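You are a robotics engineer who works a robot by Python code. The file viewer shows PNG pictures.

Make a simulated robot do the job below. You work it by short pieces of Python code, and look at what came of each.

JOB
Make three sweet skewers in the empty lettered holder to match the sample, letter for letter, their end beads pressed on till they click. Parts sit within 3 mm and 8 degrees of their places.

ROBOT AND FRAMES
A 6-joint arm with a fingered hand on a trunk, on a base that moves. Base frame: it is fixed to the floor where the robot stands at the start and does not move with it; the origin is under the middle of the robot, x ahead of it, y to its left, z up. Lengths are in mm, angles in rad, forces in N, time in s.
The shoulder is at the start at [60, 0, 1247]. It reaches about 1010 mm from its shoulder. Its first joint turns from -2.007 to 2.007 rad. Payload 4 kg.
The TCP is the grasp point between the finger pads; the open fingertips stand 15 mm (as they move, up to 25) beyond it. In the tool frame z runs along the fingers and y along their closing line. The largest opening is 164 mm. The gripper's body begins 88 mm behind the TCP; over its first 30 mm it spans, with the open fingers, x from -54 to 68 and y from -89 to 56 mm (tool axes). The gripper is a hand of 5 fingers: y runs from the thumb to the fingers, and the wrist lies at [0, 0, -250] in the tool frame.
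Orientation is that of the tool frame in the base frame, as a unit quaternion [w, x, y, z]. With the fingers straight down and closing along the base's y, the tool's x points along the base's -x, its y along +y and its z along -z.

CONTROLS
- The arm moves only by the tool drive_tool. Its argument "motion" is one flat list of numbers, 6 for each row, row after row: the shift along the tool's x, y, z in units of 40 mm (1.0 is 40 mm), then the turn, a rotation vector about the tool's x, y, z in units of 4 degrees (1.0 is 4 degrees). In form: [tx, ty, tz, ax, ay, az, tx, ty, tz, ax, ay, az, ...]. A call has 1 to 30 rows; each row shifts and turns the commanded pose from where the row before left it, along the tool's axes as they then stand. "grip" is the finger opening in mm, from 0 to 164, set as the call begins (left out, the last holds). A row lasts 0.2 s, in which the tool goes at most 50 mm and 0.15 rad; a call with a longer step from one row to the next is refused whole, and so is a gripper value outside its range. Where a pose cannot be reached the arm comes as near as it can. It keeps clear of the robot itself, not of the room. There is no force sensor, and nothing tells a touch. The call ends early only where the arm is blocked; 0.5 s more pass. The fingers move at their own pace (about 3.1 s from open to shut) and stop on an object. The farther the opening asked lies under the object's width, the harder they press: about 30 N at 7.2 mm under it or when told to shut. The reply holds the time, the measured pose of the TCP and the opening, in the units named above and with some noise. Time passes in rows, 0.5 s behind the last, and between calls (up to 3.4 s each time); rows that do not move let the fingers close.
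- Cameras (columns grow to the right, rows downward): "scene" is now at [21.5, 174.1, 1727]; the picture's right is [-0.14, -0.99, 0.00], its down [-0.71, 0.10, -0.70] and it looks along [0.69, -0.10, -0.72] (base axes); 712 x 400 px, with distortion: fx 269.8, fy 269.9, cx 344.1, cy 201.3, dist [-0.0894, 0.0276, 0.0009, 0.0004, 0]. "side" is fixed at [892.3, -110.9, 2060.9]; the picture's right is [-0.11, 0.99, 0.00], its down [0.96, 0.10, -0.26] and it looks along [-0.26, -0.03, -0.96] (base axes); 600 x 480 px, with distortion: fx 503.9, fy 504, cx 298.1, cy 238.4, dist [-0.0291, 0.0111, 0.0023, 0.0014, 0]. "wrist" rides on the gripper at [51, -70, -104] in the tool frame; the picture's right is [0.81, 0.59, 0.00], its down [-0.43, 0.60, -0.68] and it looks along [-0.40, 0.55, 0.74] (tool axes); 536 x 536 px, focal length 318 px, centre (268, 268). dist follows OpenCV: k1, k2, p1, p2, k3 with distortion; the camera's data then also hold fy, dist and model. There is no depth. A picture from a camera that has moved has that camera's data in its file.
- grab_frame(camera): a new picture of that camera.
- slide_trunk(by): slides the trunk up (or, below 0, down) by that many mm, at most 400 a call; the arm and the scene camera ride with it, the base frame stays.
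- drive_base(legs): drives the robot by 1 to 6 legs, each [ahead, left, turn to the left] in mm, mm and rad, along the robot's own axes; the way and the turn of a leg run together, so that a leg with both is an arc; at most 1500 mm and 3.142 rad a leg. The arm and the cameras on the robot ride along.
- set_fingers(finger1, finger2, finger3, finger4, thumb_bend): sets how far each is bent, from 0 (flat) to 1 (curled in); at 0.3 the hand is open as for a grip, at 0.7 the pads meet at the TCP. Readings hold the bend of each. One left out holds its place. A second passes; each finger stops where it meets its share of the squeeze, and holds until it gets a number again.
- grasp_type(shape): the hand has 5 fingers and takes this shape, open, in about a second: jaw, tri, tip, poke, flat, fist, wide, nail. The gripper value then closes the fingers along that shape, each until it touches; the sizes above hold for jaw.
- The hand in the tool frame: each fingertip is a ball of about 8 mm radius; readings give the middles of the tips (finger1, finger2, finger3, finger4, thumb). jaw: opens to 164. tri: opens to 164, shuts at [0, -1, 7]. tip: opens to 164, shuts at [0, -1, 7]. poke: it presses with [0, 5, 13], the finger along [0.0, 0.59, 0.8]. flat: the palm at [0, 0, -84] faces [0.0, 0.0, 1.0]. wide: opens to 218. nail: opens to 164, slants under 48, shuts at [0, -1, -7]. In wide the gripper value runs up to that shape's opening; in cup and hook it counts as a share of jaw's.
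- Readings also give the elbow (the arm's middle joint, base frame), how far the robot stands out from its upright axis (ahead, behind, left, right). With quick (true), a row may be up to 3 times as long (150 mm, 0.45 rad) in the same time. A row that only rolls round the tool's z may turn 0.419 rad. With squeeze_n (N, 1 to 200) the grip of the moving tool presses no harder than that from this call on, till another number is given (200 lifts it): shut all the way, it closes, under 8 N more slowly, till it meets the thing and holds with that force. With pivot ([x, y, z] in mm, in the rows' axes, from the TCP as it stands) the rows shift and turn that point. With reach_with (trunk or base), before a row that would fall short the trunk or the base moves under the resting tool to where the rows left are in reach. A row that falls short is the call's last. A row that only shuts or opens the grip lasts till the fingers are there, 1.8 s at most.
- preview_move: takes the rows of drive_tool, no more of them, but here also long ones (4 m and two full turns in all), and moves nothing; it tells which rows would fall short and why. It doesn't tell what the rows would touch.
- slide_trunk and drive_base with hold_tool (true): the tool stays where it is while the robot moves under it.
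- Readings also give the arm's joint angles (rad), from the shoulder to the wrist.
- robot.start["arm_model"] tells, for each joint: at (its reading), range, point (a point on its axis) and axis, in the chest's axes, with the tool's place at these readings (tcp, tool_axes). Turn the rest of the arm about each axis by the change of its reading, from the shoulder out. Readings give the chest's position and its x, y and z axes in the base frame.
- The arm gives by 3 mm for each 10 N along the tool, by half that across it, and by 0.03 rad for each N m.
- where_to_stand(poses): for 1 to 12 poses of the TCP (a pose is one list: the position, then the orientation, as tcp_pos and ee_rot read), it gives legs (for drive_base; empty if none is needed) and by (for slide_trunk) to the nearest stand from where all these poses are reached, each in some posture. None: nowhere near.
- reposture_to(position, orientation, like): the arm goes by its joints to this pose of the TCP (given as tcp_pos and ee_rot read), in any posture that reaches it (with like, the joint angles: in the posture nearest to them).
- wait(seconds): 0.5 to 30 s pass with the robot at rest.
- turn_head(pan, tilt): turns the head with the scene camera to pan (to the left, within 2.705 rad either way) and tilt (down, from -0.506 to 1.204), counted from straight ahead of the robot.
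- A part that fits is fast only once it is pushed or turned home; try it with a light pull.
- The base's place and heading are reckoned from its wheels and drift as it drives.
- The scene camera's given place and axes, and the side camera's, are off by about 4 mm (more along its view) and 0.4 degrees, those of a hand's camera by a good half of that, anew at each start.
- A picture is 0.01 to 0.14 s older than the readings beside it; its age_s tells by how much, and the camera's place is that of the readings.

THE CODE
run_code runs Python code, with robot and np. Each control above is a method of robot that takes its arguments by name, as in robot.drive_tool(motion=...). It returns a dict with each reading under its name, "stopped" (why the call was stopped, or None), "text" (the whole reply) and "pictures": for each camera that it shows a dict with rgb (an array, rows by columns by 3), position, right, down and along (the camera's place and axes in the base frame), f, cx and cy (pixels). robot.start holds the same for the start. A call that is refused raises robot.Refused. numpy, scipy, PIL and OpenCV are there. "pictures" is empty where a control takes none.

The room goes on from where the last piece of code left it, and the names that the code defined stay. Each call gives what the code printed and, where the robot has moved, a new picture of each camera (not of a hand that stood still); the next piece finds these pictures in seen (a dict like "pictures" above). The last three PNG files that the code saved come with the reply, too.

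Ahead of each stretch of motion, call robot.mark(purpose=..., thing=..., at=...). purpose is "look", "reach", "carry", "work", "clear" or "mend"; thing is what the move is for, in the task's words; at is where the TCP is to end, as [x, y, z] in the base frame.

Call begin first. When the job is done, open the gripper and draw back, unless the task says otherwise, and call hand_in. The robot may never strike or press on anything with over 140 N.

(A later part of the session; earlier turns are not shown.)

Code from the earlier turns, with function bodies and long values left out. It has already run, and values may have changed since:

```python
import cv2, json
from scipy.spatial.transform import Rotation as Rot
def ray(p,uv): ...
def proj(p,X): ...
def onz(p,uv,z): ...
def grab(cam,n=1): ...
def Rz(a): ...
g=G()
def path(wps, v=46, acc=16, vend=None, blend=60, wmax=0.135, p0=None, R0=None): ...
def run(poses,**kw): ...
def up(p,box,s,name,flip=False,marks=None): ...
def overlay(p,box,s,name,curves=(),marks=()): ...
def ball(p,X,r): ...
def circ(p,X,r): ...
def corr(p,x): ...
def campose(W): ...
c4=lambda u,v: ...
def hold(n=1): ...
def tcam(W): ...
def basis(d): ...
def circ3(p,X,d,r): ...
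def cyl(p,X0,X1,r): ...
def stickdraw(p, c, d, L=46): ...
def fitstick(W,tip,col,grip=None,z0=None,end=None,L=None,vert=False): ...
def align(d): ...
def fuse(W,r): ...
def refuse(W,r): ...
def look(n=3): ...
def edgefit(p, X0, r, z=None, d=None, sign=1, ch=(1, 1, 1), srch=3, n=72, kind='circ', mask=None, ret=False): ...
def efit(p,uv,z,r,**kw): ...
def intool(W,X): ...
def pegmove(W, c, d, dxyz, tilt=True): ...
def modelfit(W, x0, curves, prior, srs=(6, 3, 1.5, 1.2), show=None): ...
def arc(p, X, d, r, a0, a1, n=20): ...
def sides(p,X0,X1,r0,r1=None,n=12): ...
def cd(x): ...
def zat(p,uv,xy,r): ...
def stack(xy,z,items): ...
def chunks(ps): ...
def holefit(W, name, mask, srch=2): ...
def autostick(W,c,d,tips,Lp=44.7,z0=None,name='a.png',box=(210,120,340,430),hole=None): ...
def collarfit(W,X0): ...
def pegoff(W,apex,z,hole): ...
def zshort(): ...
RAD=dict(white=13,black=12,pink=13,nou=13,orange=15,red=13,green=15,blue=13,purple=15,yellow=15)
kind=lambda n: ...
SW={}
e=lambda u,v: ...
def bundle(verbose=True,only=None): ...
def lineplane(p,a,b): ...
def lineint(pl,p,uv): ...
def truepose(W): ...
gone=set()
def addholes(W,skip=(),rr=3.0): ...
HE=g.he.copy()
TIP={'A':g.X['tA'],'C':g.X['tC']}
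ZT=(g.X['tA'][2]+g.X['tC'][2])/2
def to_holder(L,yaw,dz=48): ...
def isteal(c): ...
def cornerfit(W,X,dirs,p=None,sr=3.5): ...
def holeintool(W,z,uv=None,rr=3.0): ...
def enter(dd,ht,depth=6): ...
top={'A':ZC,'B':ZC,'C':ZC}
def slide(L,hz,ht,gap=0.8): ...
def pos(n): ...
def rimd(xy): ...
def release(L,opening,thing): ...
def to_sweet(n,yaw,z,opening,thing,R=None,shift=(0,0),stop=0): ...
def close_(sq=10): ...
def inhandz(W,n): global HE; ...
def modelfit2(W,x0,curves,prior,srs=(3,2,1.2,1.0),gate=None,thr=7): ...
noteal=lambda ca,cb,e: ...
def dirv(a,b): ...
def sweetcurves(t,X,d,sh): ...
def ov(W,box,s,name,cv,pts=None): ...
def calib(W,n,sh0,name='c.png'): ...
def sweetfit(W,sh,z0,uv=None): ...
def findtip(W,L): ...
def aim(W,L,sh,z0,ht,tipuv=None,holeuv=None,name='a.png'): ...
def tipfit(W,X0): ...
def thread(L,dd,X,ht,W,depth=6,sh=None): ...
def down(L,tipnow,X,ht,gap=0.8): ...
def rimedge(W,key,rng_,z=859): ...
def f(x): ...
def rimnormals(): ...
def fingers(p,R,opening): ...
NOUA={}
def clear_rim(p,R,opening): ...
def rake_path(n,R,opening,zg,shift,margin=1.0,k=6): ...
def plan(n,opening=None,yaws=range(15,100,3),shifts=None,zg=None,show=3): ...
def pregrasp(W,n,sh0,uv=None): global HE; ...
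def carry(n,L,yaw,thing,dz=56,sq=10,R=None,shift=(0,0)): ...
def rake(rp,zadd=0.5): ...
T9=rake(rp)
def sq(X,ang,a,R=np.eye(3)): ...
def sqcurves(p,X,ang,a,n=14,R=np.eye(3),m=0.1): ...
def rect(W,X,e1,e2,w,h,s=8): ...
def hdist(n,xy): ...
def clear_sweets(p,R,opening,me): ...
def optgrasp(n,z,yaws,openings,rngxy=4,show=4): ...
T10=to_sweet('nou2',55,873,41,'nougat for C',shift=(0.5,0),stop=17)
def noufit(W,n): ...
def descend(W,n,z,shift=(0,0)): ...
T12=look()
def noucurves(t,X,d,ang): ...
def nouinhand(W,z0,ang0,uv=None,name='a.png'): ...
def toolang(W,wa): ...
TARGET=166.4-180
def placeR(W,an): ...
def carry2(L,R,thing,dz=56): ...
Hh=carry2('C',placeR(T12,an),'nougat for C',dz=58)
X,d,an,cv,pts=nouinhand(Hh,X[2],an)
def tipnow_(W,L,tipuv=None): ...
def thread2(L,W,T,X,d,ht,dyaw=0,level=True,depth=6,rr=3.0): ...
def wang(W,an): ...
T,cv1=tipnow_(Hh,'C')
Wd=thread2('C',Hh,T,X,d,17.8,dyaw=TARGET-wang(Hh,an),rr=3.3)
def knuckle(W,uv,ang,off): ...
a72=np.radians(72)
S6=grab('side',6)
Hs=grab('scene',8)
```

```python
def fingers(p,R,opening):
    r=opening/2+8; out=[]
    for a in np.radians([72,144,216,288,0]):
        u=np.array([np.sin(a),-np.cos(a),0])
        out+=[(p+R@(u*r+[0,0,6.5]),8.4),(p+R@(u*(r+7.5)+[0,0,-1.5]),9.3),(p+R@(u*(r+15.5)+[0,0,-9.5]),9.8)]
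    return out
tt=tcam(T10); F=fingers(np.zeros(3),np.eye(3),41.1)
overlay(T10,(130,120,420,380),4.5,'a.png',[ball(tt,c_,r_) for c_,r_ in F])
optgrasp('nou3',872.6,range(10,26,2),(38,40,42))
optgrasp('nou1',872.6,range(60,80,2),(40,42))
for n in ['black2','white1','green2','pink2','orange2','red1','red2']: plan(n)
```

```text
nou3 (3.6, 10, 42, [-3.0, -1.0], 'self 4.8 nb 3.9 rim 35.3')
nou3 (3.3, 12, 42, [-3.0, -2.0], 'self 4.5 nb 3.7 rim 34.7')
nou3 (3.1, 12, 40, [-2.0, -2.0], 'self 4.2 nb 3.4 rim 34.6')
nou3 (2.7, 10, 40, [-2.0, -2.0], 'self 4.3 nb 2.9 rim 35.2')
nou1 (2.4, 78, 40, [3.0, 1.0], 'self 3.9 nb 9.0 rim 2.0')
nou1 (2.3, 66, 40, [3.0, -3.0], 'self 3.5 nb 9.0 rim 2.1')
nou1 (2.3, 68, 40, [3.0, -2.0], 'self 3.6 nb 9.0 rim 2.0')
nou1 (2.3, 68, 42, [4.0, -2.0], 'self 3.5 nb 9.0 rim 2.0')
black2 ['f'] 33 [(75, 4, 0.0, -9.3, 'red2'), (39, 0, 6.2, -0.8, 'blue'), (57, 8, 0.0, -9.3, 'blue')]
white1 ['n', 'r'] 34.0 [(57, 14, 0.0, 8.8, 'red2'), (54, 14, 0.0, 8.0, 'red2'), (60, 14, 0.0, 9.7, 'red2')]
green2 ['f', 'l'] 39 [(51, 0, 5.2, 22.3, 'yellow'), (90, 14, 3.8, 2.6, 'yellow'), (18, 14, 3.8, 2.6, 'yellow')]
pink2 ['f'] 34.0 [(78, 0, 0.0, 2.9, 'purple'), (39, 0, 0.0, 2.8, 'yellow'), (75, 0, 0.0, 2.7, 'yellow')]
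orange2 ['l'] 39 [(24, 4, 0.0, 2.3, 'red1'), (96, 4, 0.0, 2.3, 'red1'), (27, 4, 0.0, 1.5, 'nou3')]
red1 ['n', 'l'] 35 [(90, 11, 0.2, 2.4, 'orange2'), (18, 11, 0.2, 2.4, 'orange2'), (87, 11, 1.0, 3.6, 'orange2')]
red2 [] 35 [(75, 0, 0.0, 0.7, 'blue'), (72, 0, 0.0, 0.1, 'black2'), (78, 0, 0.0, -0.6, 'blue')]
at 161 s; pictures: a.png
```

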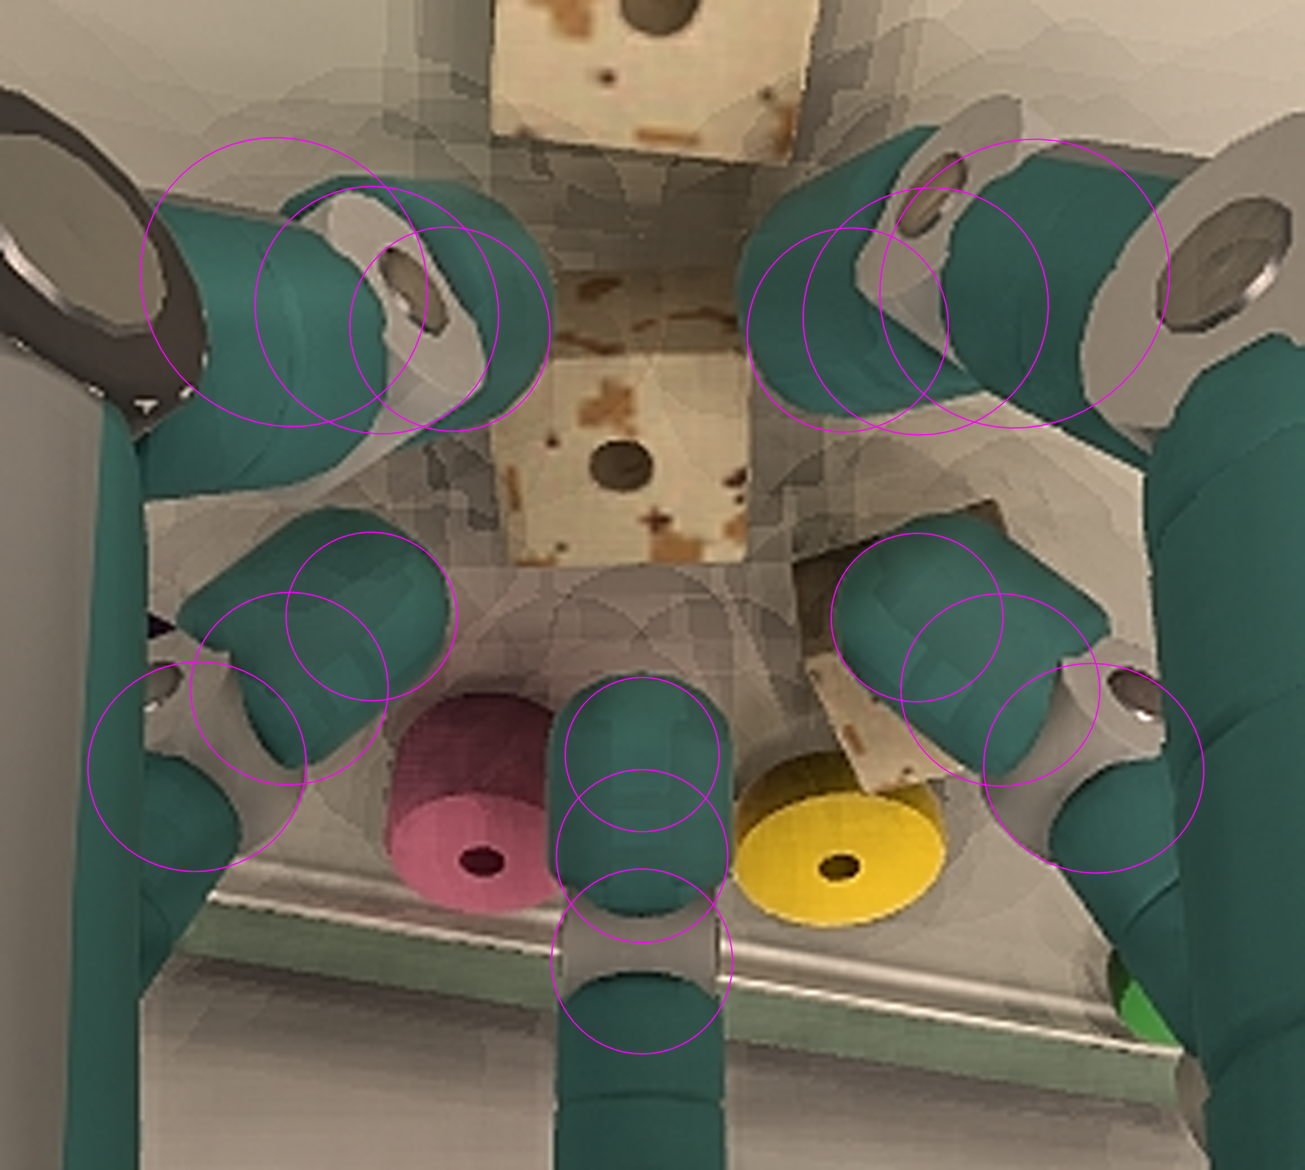

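```python
b_=optgrasp('nou3',872.6,[15,16],(40,41),show=2)
Wr=release('C',44,'nougat on C')
OFFT=np.array([-1.6,-1.5,-0.4])
T13=to_sweet('nou3',15,872.6,41,'nougat for B',shift=b_[3],stop=17)
h,_=pregrasp(T13,'nou3',None); noufit(T13,'nou3'); up(Wr,(170,90,380,300),4,'b.png')
b_=optgrasp('nou3',872.6,[15],(41,),show=1)
```

```text
nou3 (2.6, 15, 41, [-1.0, -4.0], 'self 3.9 nb 2.8 rim 32.6')
nou3 (2.2, 15, 40, [-1.0, -4.0], 'self 3.4 nb 2.9 rim 33.0')
t 163.1 stop None tcp [ 452.7  168.7 1031.9] err [-2.211 -0.056 -2.1  ] rot err deg [-0.18  -0.224  0.025] gap 43.6 q [-0.77, 0.408, 0.0, 1.991, -0.009, 0.707, -0.668] chest z 1246.7
  tips [[29.0, -9.1, 6.9], [17.0, 23.9, 6.8], [-17.3, 24.1, 7.6], [-28.2, -8.3, 6.9], [0.1, -30.1, 5.8]]
  cam-derived tcp [ 453.44  169.54 1033.79] minus cmd [-1.47  0.78 -0.21] rot [-0.05 -0.21 -0.17]
t 168.3 stop None tcp [ 927.7 -336.   888. ] err [-2.052 -0.499 -2.   ] rot err deg [ 0.273 -0.209 -0.207] gap 41.4 q [0.565, 0.981, 0.0, 1.412, 0.007, 0.745, -0.33] chest z 1246.4
  tips [[26.6, -8.6, 6.7], [17.3, 23.7, 7.6], [-17.2, 23.0, 6.6], [-27.5, -9.1, 7.2], [-0.6, -29.1, 6.8]]
  cam-derived tcp [ 927.89 -337.57  890.23] minus cmd [-1.86 -2.07  0.23] rot [ 0.26 -0.19 -0.11]
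   holes ['orange2', 'pink2']
   efit [284.67 224.07] r 3.36 res 0.11 n 59
   in tool [ 4.6  3.1 18.8]  tcp-cmd [-1.4 -1.8 -0.5]
    nou3 [-49.545  12.762  -0.001  -0.001  -0.   ] 0.16503533469870885 80
nou3 (1.9, 15, 41, [-2.0, -4.0], 'self 3.1 nb 2.3 rim 32.4')
at 168 s; pictures: scene, wrist, side, a.png, b.png
```

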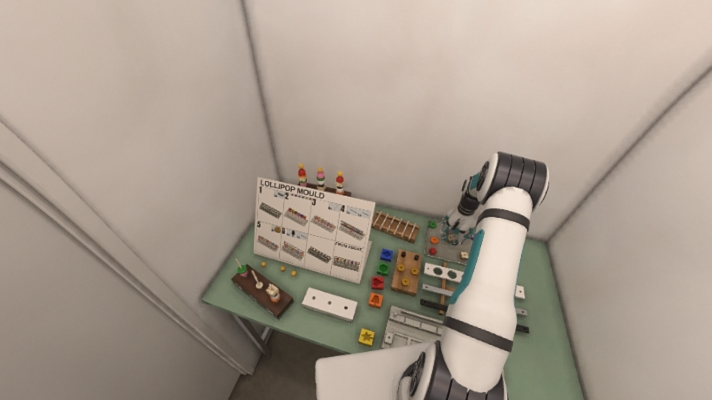

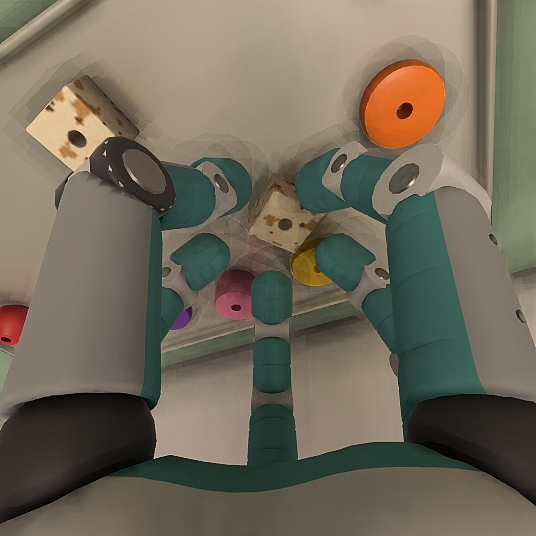

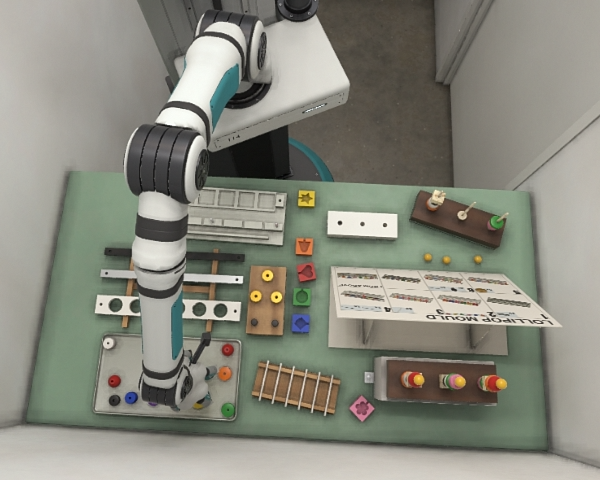

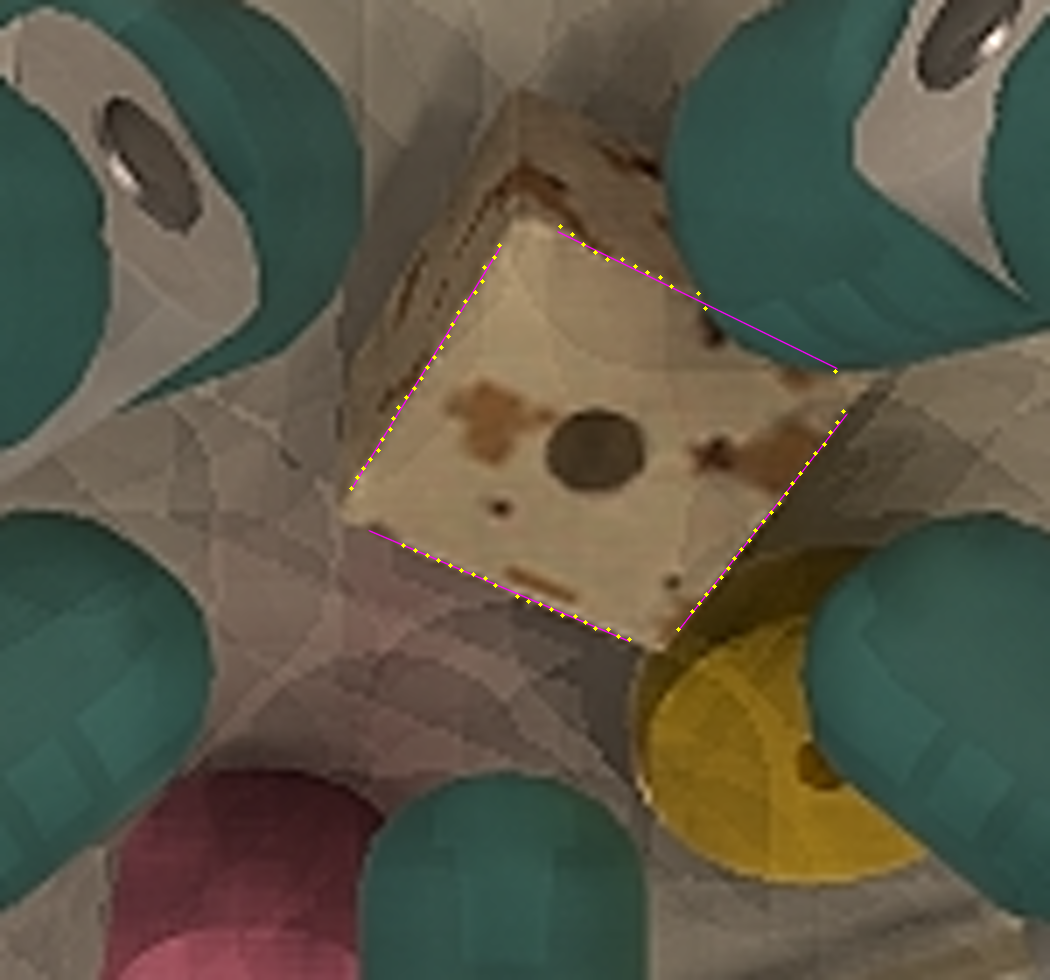

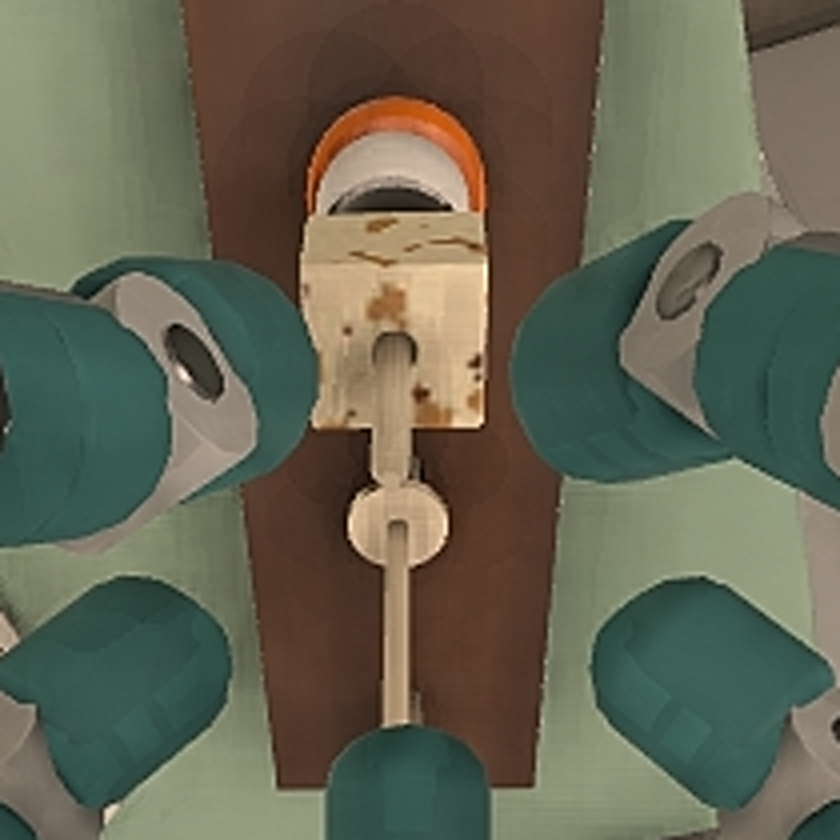

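```python
T14=descend(T13,'nou3',872.6,(-1.3,-3.3))
r=run(hold(2),grip=0,squeeze_n=10); gone.add('nou3'); T15=look()
X,d,an,cv,pts=nouinhand(T15,g.p[2]-870.7,toolang(T15,NOUA['nou3'])); ov(T15,(200,170,350,310),7,'a.png',cv,pts)
```

```text
t 169.4 stop None tcp [ 928.4 -333.4  872.7] err [-1.961  0.108 -0.414] rot err deg [ 0.273 -0.209 -0.207] gap 41.4 q [0.562, 1.016, 0.0, 1.396, 0.007, 0.724, -0.326] chest z 1246.4
  tips [[26.6, -8.6, 6.7], [17.3, 23.7, 7.6], [-17.2, 23.0, 6.6], [-27.5, -9.1, 7.2], [-0.6, -29.1, 6.8]]
  cam-derived tcp [ 928.93 -333.75  872.78] minus cmd [-1.43 -0.24 -0.33] rot [ 0.23 -0.14 -0.04]
t 170.9 stop None tcp [ 928.3 -333.5  872.8] err [-2.061  0.008 -0.314] rot err deg [ 0.273 -0.209 -0.207] gap 23.3 q [0.562, 1.016, 0.0, 1.396, 0.009, 0.724, -0.328] chest z 1246.4
  tips [[19.2, -7.6, 7.9], [12.2, 17.4, 7.6], [-11.1, 14.3, 6.1], [-19.6, -6.8, 7.1], [-0.3, -18.7, 6.1]]
  cam-derived tcp [ 928.73 -333.74  872.78] minus cmd [-1.63 -0.23 -0.34] rot [ 0.23 -0.14 -0.05]
   hole px [279.34 246.37] r 3.32 res 0.11 n 59 tool [2.46 1.12 2.09]
   nougat top [2.06 1.78 3.  ] tilt [-1.2  0.2] tool ang 153.3 world ang -48.4 res 0.16 n 113
at 171 s; pictures: scene, wrist, side, a.png
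```

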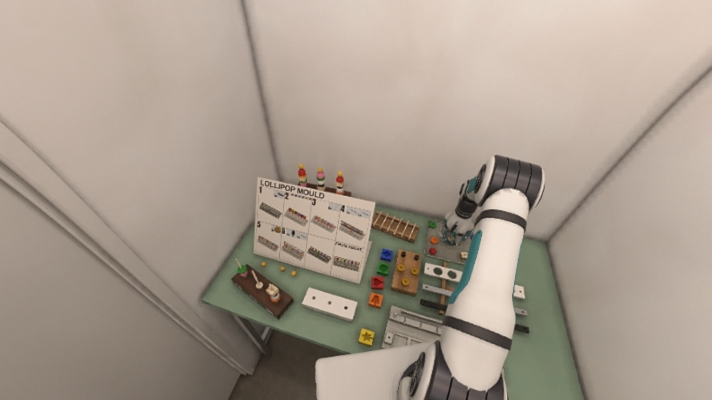

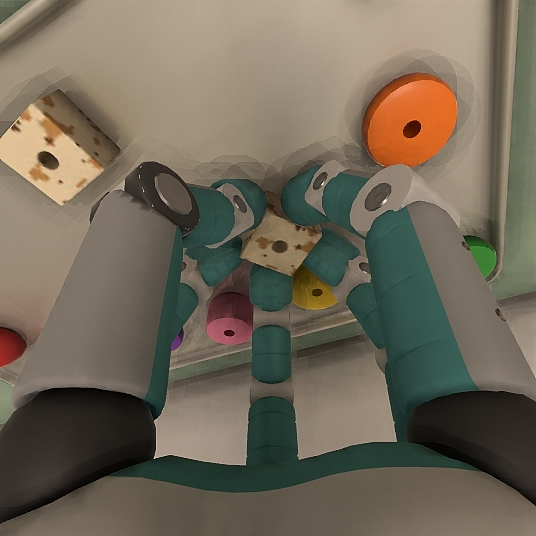

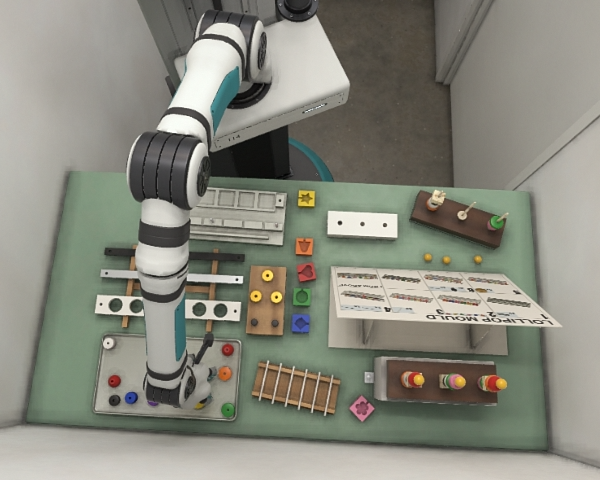

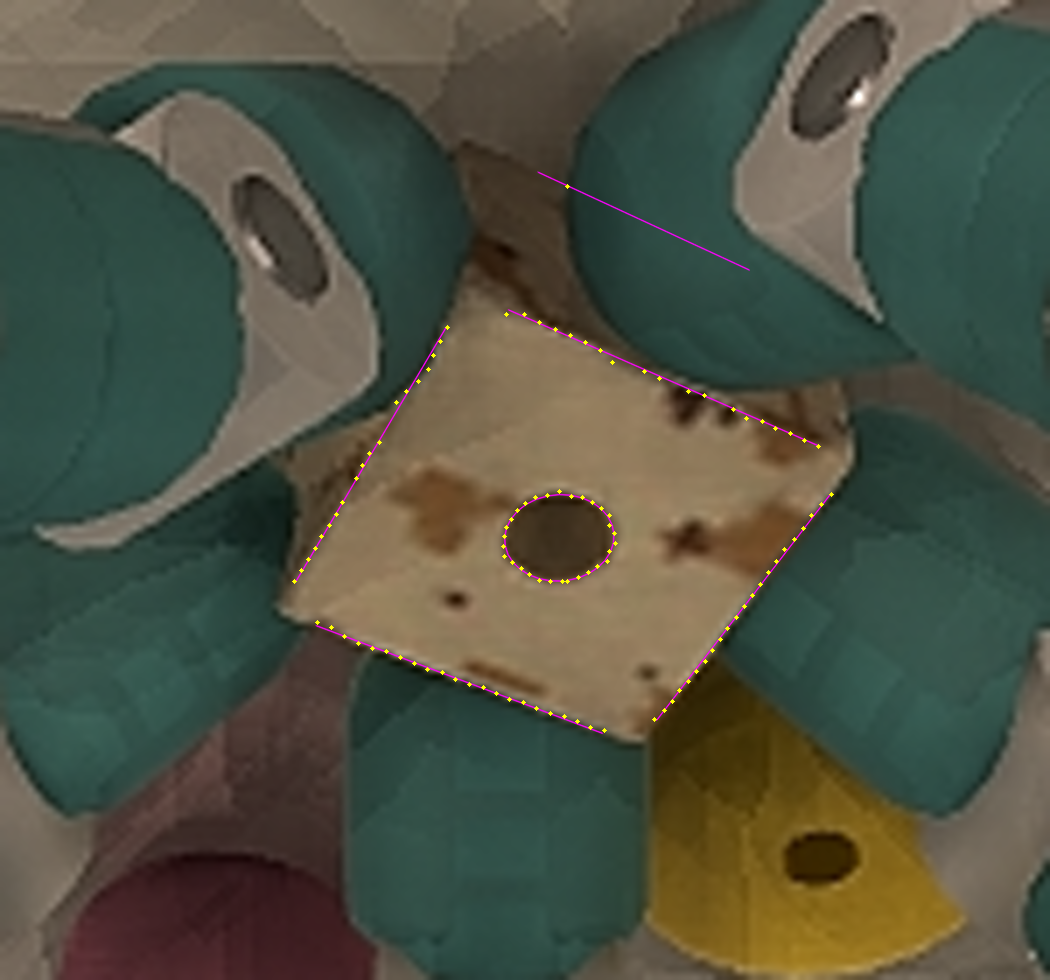

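```python
Hh=carry2('B',placeR(T15,an),'nougat for B',dz=60)
X,d,an,cv,pts=nouinhand(Hh,2.4,an); T,cv1=tipnow_(Hh,'B'); ov(Hh,(200,150,350,310),7,'a.png',cv+cv1,pts); print(T)
```

```text
turn by 34.7
t 176.5 stop None tcp [ 478.3  244.  1058.2] err [ 1.689 -1.087 -0.754] rot err deg [ 0.147  0.068 -0.26 ] gap 24.3 q [-0.768, 0.56, 0.0, 1.667, 0.003, 0.913, 0.403] chest z 1247.3
  tips [[19.7, -5.6, 6.6], [13.0, 17.2, 6.7], [-9.7, 15.2, 5.6], [-18.7, -6.0, 6.7], [-0.5, -17.9, 4.5]]
  cam-derived tcp [ 476.96  245.1  1057.09] minus cmd [ 0.35  0.01 -1.86] rot [ 0.18  0.05 -0.22]
   hole px [281.67 247.78] r 3.23 res 0.09 n 59 tool [2.68 2.53 2.4 ]
   nougat top [2.6  2.6  2.47] tilt [-0.5 -1.2] tool ang 151.3 world ang -11.9 res 0.16 n 115
   tip px [272.16 179.71] shift from guess [ 0.16  0.13 -0.1   0.02] res 0.10 n 36/36
[476.37  244.588 997.985]
at 176 s; pictures: scene, wrist, side, a.png
```

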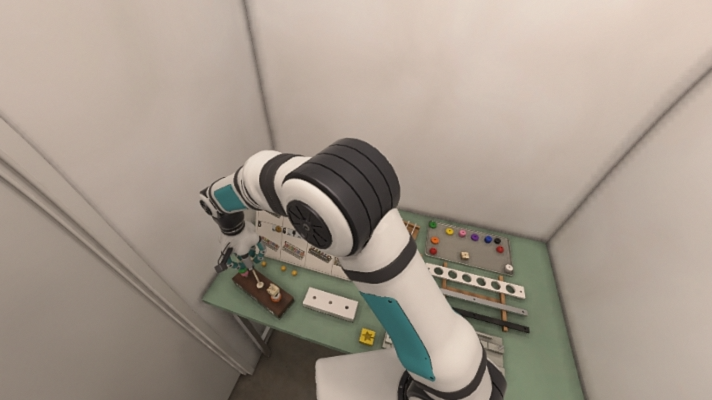

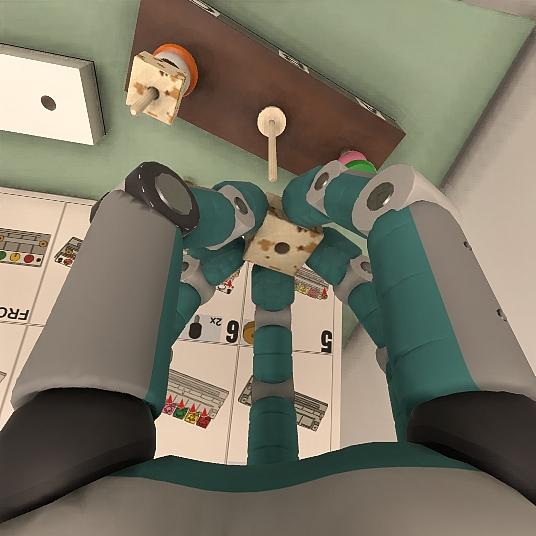

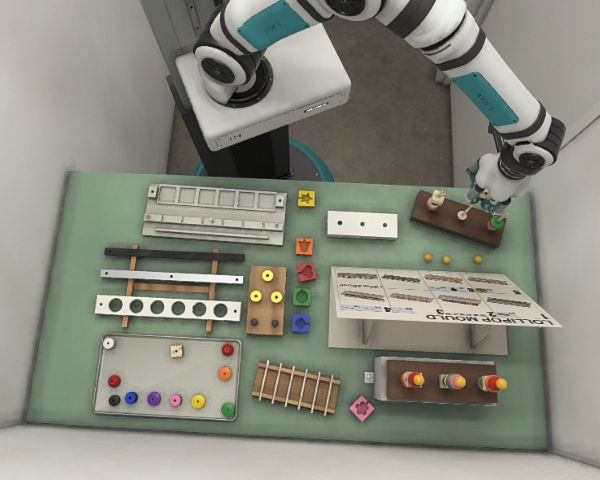

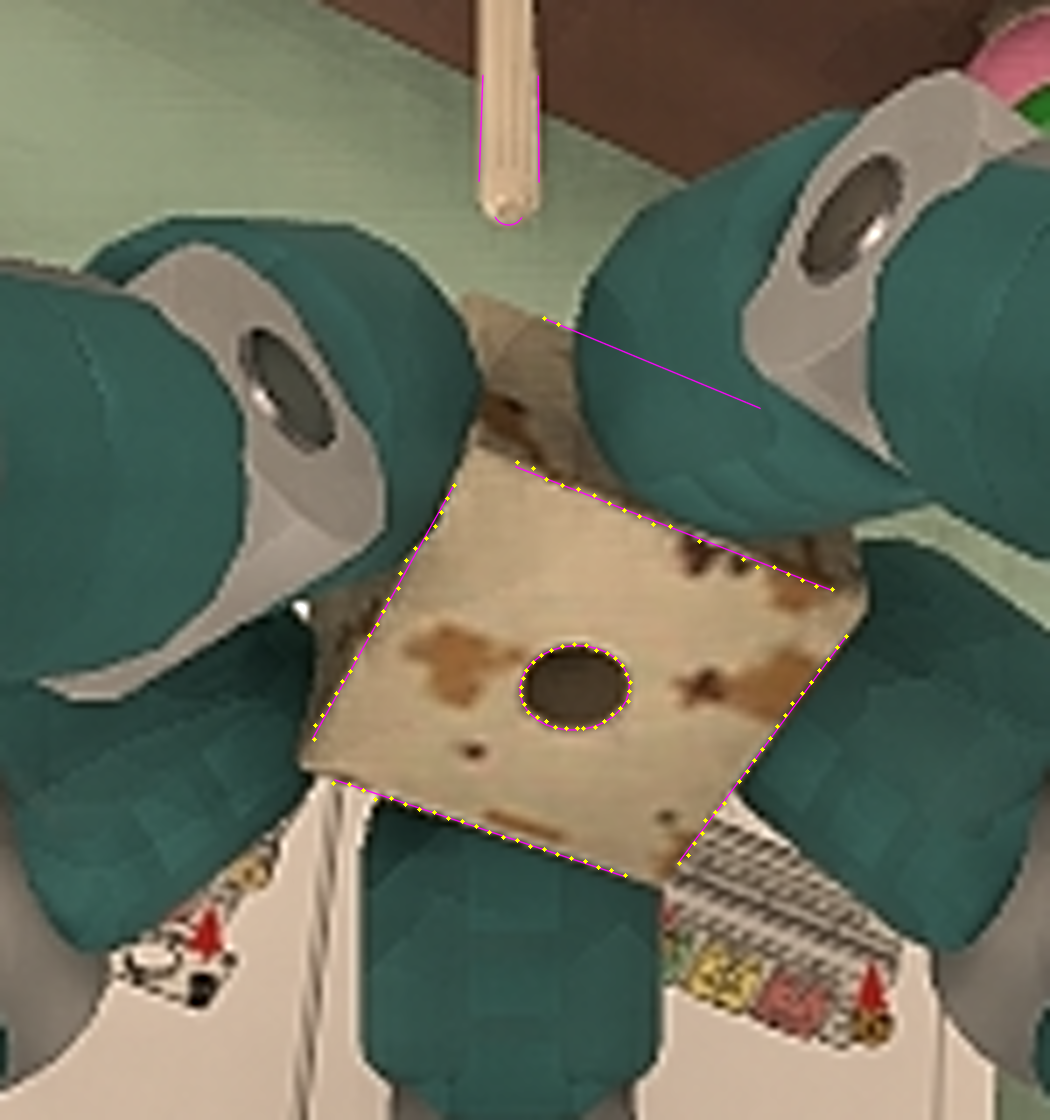

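```python
Wd=thread2('B',Hh,T,X,d,17.8,dyaw=TARGET-wang(Hh,an),rr=3.3); assert Wd is not None
p=g.cams[id(T9)] if id(T9) in g.cams else corr(T9,HE); Xr=g.X['red2']; print(Xr)
prof=[(11.5,0),(13,4),(13,7),(12.2,11),(10,15),(5,20)]
overlay(T9,(180,310,260,395),12,'a.png',[circ(p,np.r_[Xr[:2],853+z_],r_) for r_,z_ in prof])
up(T9,(180,310,260,395),12,'c.png')
```

```text
mouth -> tip [ -0.83  -3.31 -39.41]
t 178.1 stop None tcp [ 475.6  242.6 1012.8] err [ 0.089  1.198 -0.688] rot err deg [-0.137 -0.107  0.221] gap 24.4 q [-0.771, 0.616, 0.0, 1.709, -0.005, 0.796, 0.435] chest z 1247.3
  tips [[19.7, -5.6, 6.6], [13.0, 17.2, 6.7], [-9.7, 15.2, 5.6], [-18.7, -6.0, 6.7], [-0.5, -17.9, 4.5]]
  cam-derived tcp [ 474.64  241.62 1012.28] minus cmd [-0.87  0.22 -1.21] rot [-0.08  0.03  0.1 ]
   hole px [281.61 248.03] r 3.26 res 0.14 n 59 tool [2.56 2.68 2.47]
   short by -0.9, sweet shifted 0.1
t 180.0 stop None tcp [474.8 242.5 926.2] err [-0.12   0.471 -0.506] rot err deg [-0.096  0.001  0.115] gap 23.2 q [-0.773, 0.778, 0.0, 1.691, -0.005, 0.649, 0.438] chest z 1247.3
  tips [[19.1, -6.1, 6.1], [13.0, 17.2, 6.7], [-10.6, 15.5, 5.5], [-18.7, -6.0, 6.7], [0.4, -17.5, 5.8]]
  cam-derived tcp [474.01 242.19 925.97] minus cmd [-0.91  0.17 -0.73] rot [-0.1  -0.11  0.04]
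   seated; short by -0.6
[ 946.727 -526.227  873.654]
at 180 s; pictures: scene, wrist, side, b.png, a.png, c.png
```

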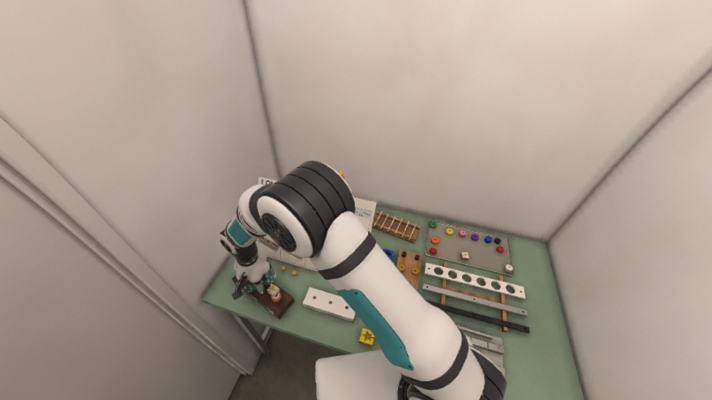

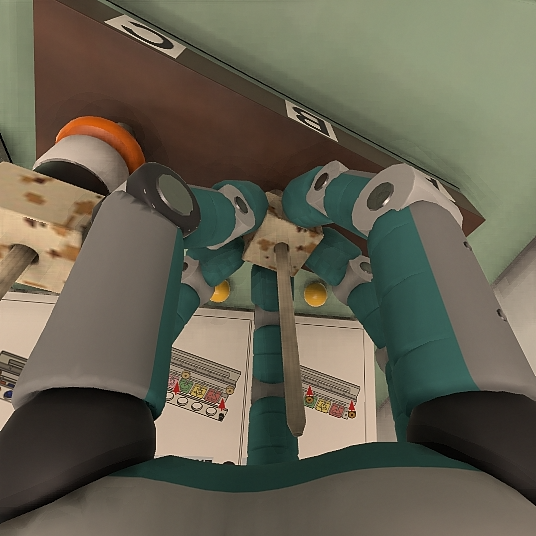

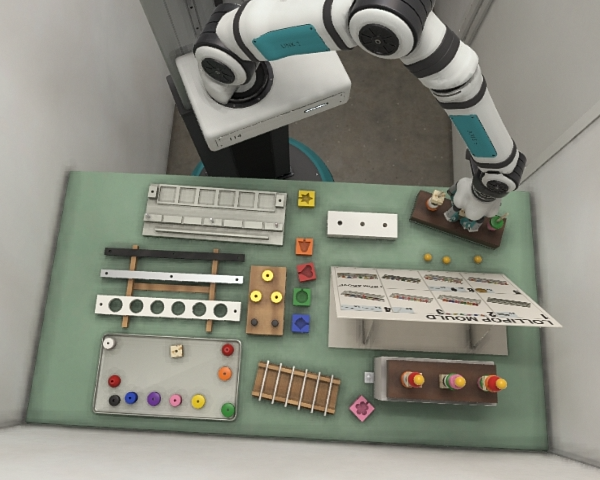

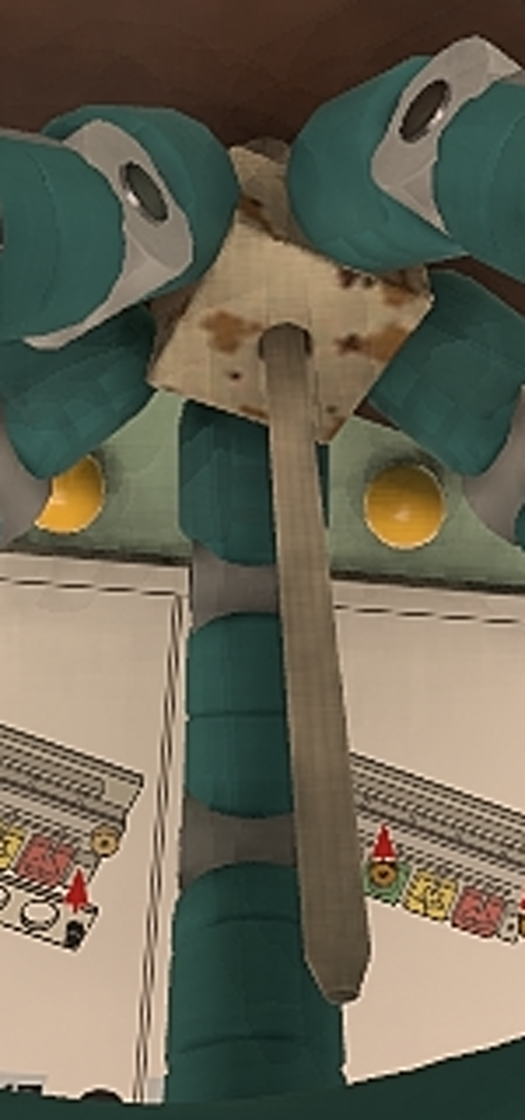

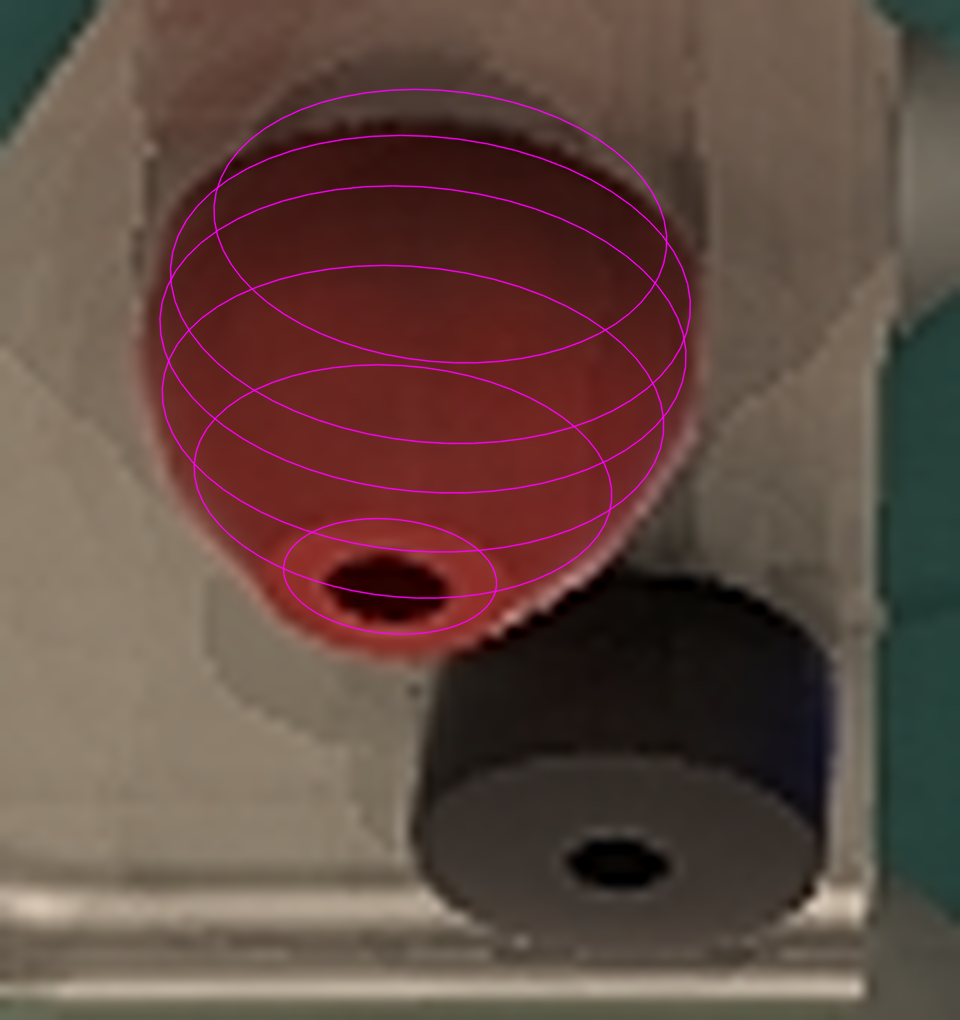

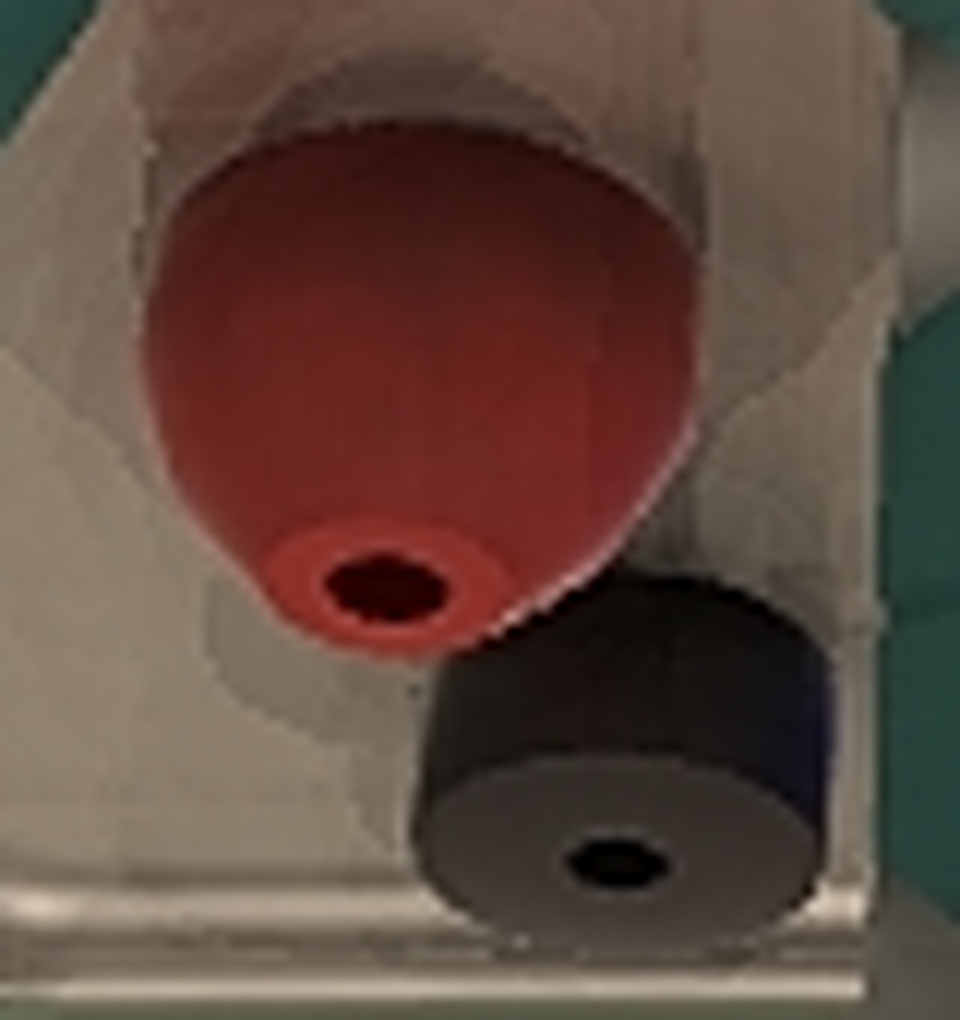

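```python
RAD['red']=13.7
print({n:pos(n).round(1).tolist() for n in SW if n not in gone})
optgrasp('red2',868.8,range(15,100,3),[33,35,37])
```

```text
{'white1': [865.9, -552.9, 872.8], 'nou1': [866.4, -390.8, 870.6], 'red1': [849.7, -275.5, 872.6], 'orange2': [903.1, -274.5, 862.7], 'red2': [946.7, -526.2, 873.7], 'black2': [989.9, -517.4, 864.5], 'blue': [979.5, -478.9, 872.6], 'purple': [976.0, -428.2, 862.9], 'pink2': [973.1, -376.5, 872.9], 'yellow': [970.1, -326.1, 862.9], 'green2': [981.0, -256.1, 862.7]}
red2 (1.4, 75, 33, [0.0, 0.0], 'self 2.8 nb 1.4 rim 4.1')
red2 (1.3, 72, 35, [-1.0, 1.0], 'self 2.4 nb 1.4 rim 4.5')
red2 (1.3, 72, 37, [-3.0, 0.0], 'self 2.4 nb 1.9 rim 3.5')
red2 (1.3, 75, 35, [-1.0, -1.0], 'self 2.4 nb 1.8 rim 3.2')
at 180 s; pictures: none, as the robot has not moved
```

```python
Wr=release('B',38,'nougat on B')
T=to_sweet('red2',74,868.8,34,'red sweet for C',stop=17,shift=(-0.5,0))
h,_=pregrasp(T,'red2',None)
up(T,(170,130,380,340),4,'a.png'); up(Wr,(150,130,400,470),3,'b.png')
```

```text
t 182.5 stop None tcp [ 474.7  242.7 1032.9] err [-0.22   0.671 -1.1  ] rot err deg [ 0.011 -0.041  0.115] gap 36.8 q [-0.771, 0.581, 0.0, 1.703, -0.003, 0.836, 0.435] chest z 1247.2
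  tips [[25.8, -9.3, 7.3], [16.2, 21.6, 7.2], [-16.3, 21.8, 6.3], [-26.0, -8.9, 7.2], [0.4, -27.7, 7.1]]
  cam-derived tcp [ 474.49  242.54 1034.32] minus cmd [-0.43  0.52  0.32] rot [-0.01 -0.05  0.1 ]
t 188.9 stop None tcp [ 945.9 -525.7  884.7] err [-1.927 -0.973 -1.5  ] rot err deg [-0.016 -0.113 -0.212] gap 33.8 q [0.843, 1.134, 0.0, 1.119, 0.002, 0.883, -1.635] chest z 1246.6
  tips [[23.0, -8.1, 6.6], [13.8, 19.4, 5.5], [-14.1, 19.6, 6.6], [-24.2, -7.6, 6.0], [0.6, -25.1, 6.7]]
  cam-derived tcp [ 945.28 -525.69  885.41] minus cmd [-2.55 -0.97 -0.79] rot [ 0.03 -0.15 -0.07]
   holes ['black2', 'blue', 'purple']
   efit [268.03 236.58] r 2.96 res 0.09 n 59
   in tool [-2.8  0.3 12.1]  tcp-cmd [-2.2 -1.2 -1.4]
at 189 s; pictures: scene, wrist, side, a.png, b.png
```

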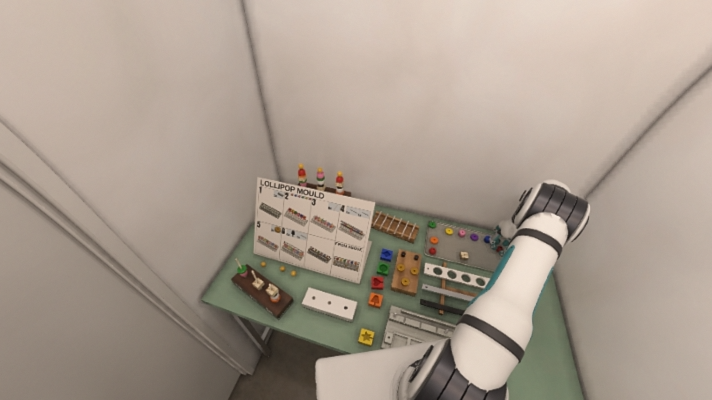

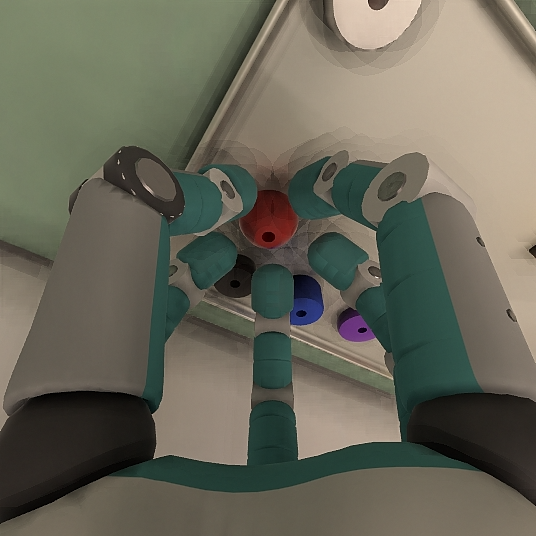

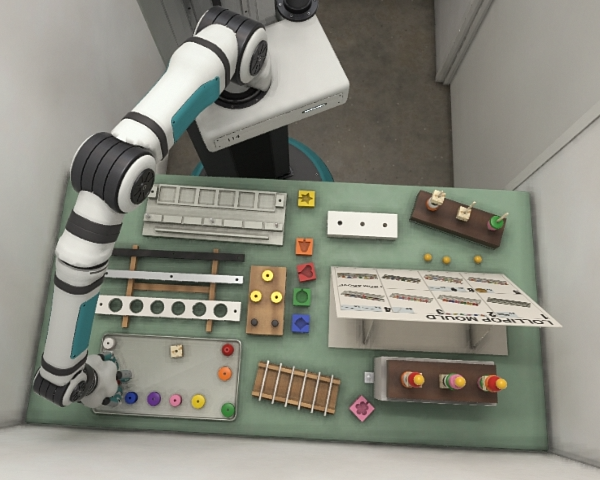

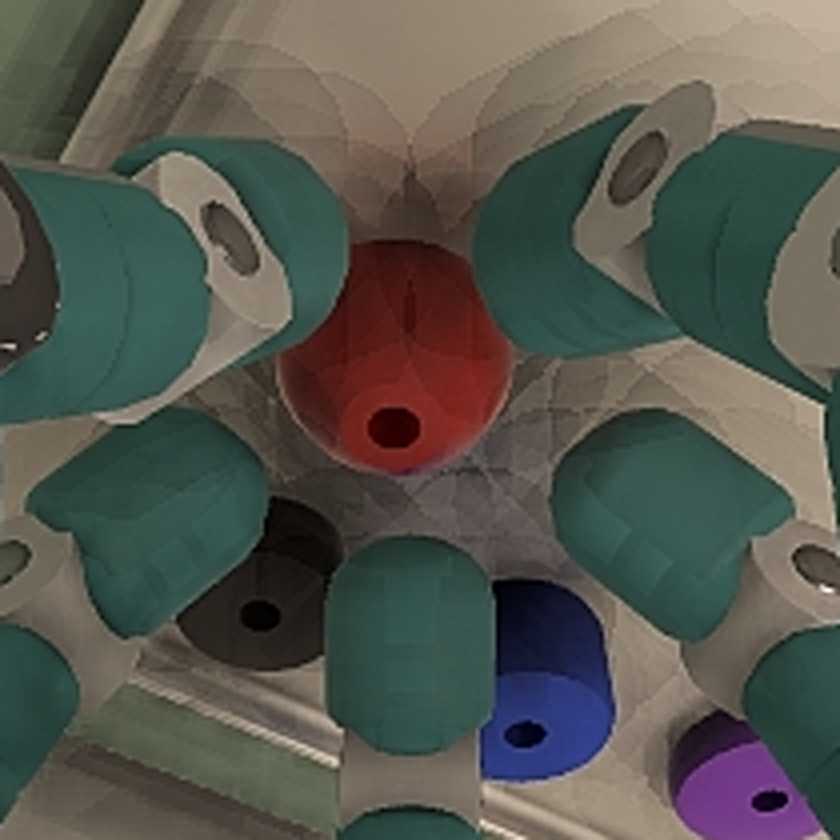

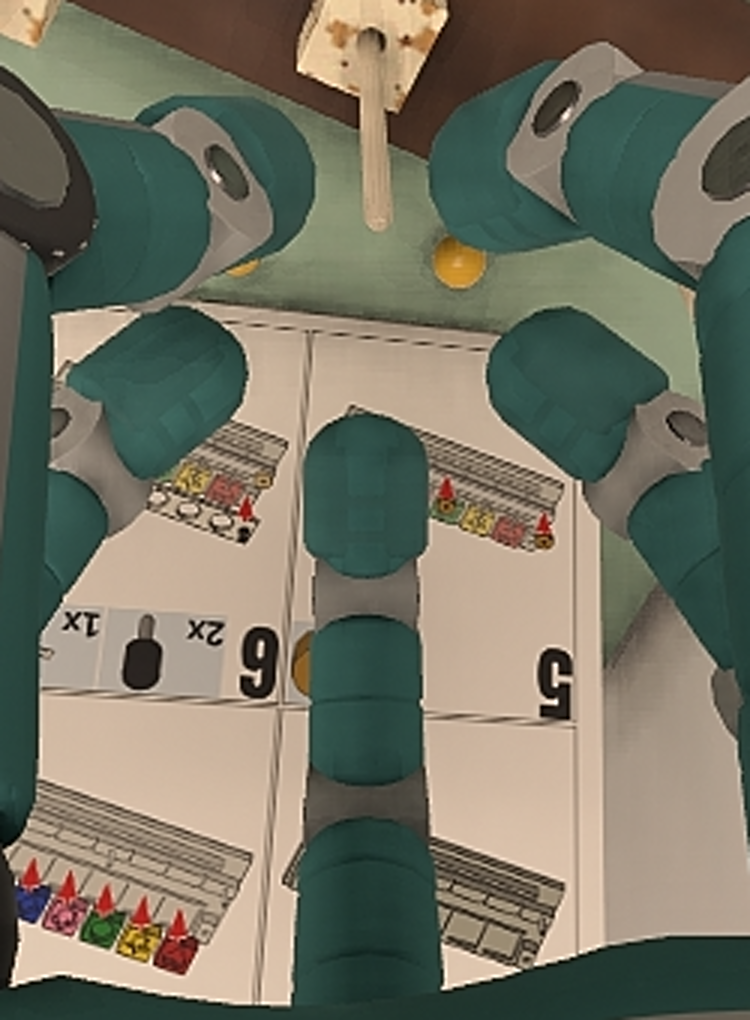

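```python
t=tcam(T); Xr=intool(T,g.X['red2']); d=-T['tR'][2]
print(Xr,d,g.X['red2'],[ (n,g.X[n].round(1)) for n in ['black2','blue']])
# silhouette points of red
im=cv2.GaussianBlur(T['rgb'].astype(np.float32),(0,0),0.6); red=(im[...,0]>1.7*im[...,1])&(im[...,0]>40)
up(T,(230,180,310,260),11,'c.png')
cv=[arc(t,Xr+h_*d,d,r_,-180,180,60) for h_,r_ in [(0,3),(0,6),(3,9.5),(7,12),(12,13.5),(16,13),(19.7,10)]]
overlay(T,(230,180,310,260),11,'a.png',cv)
```

```text
[-2.801  0.301 12.075] [ 0.002 -0.001  1.   ] [ 948.385 -526.425  872.7  ] [('black2', array([ 989.8, -517.4,  864.7])), ('blue', array([ 979.4, -478.9,  872.7]))]
at 189 s; pictures: c.png, a.png
```

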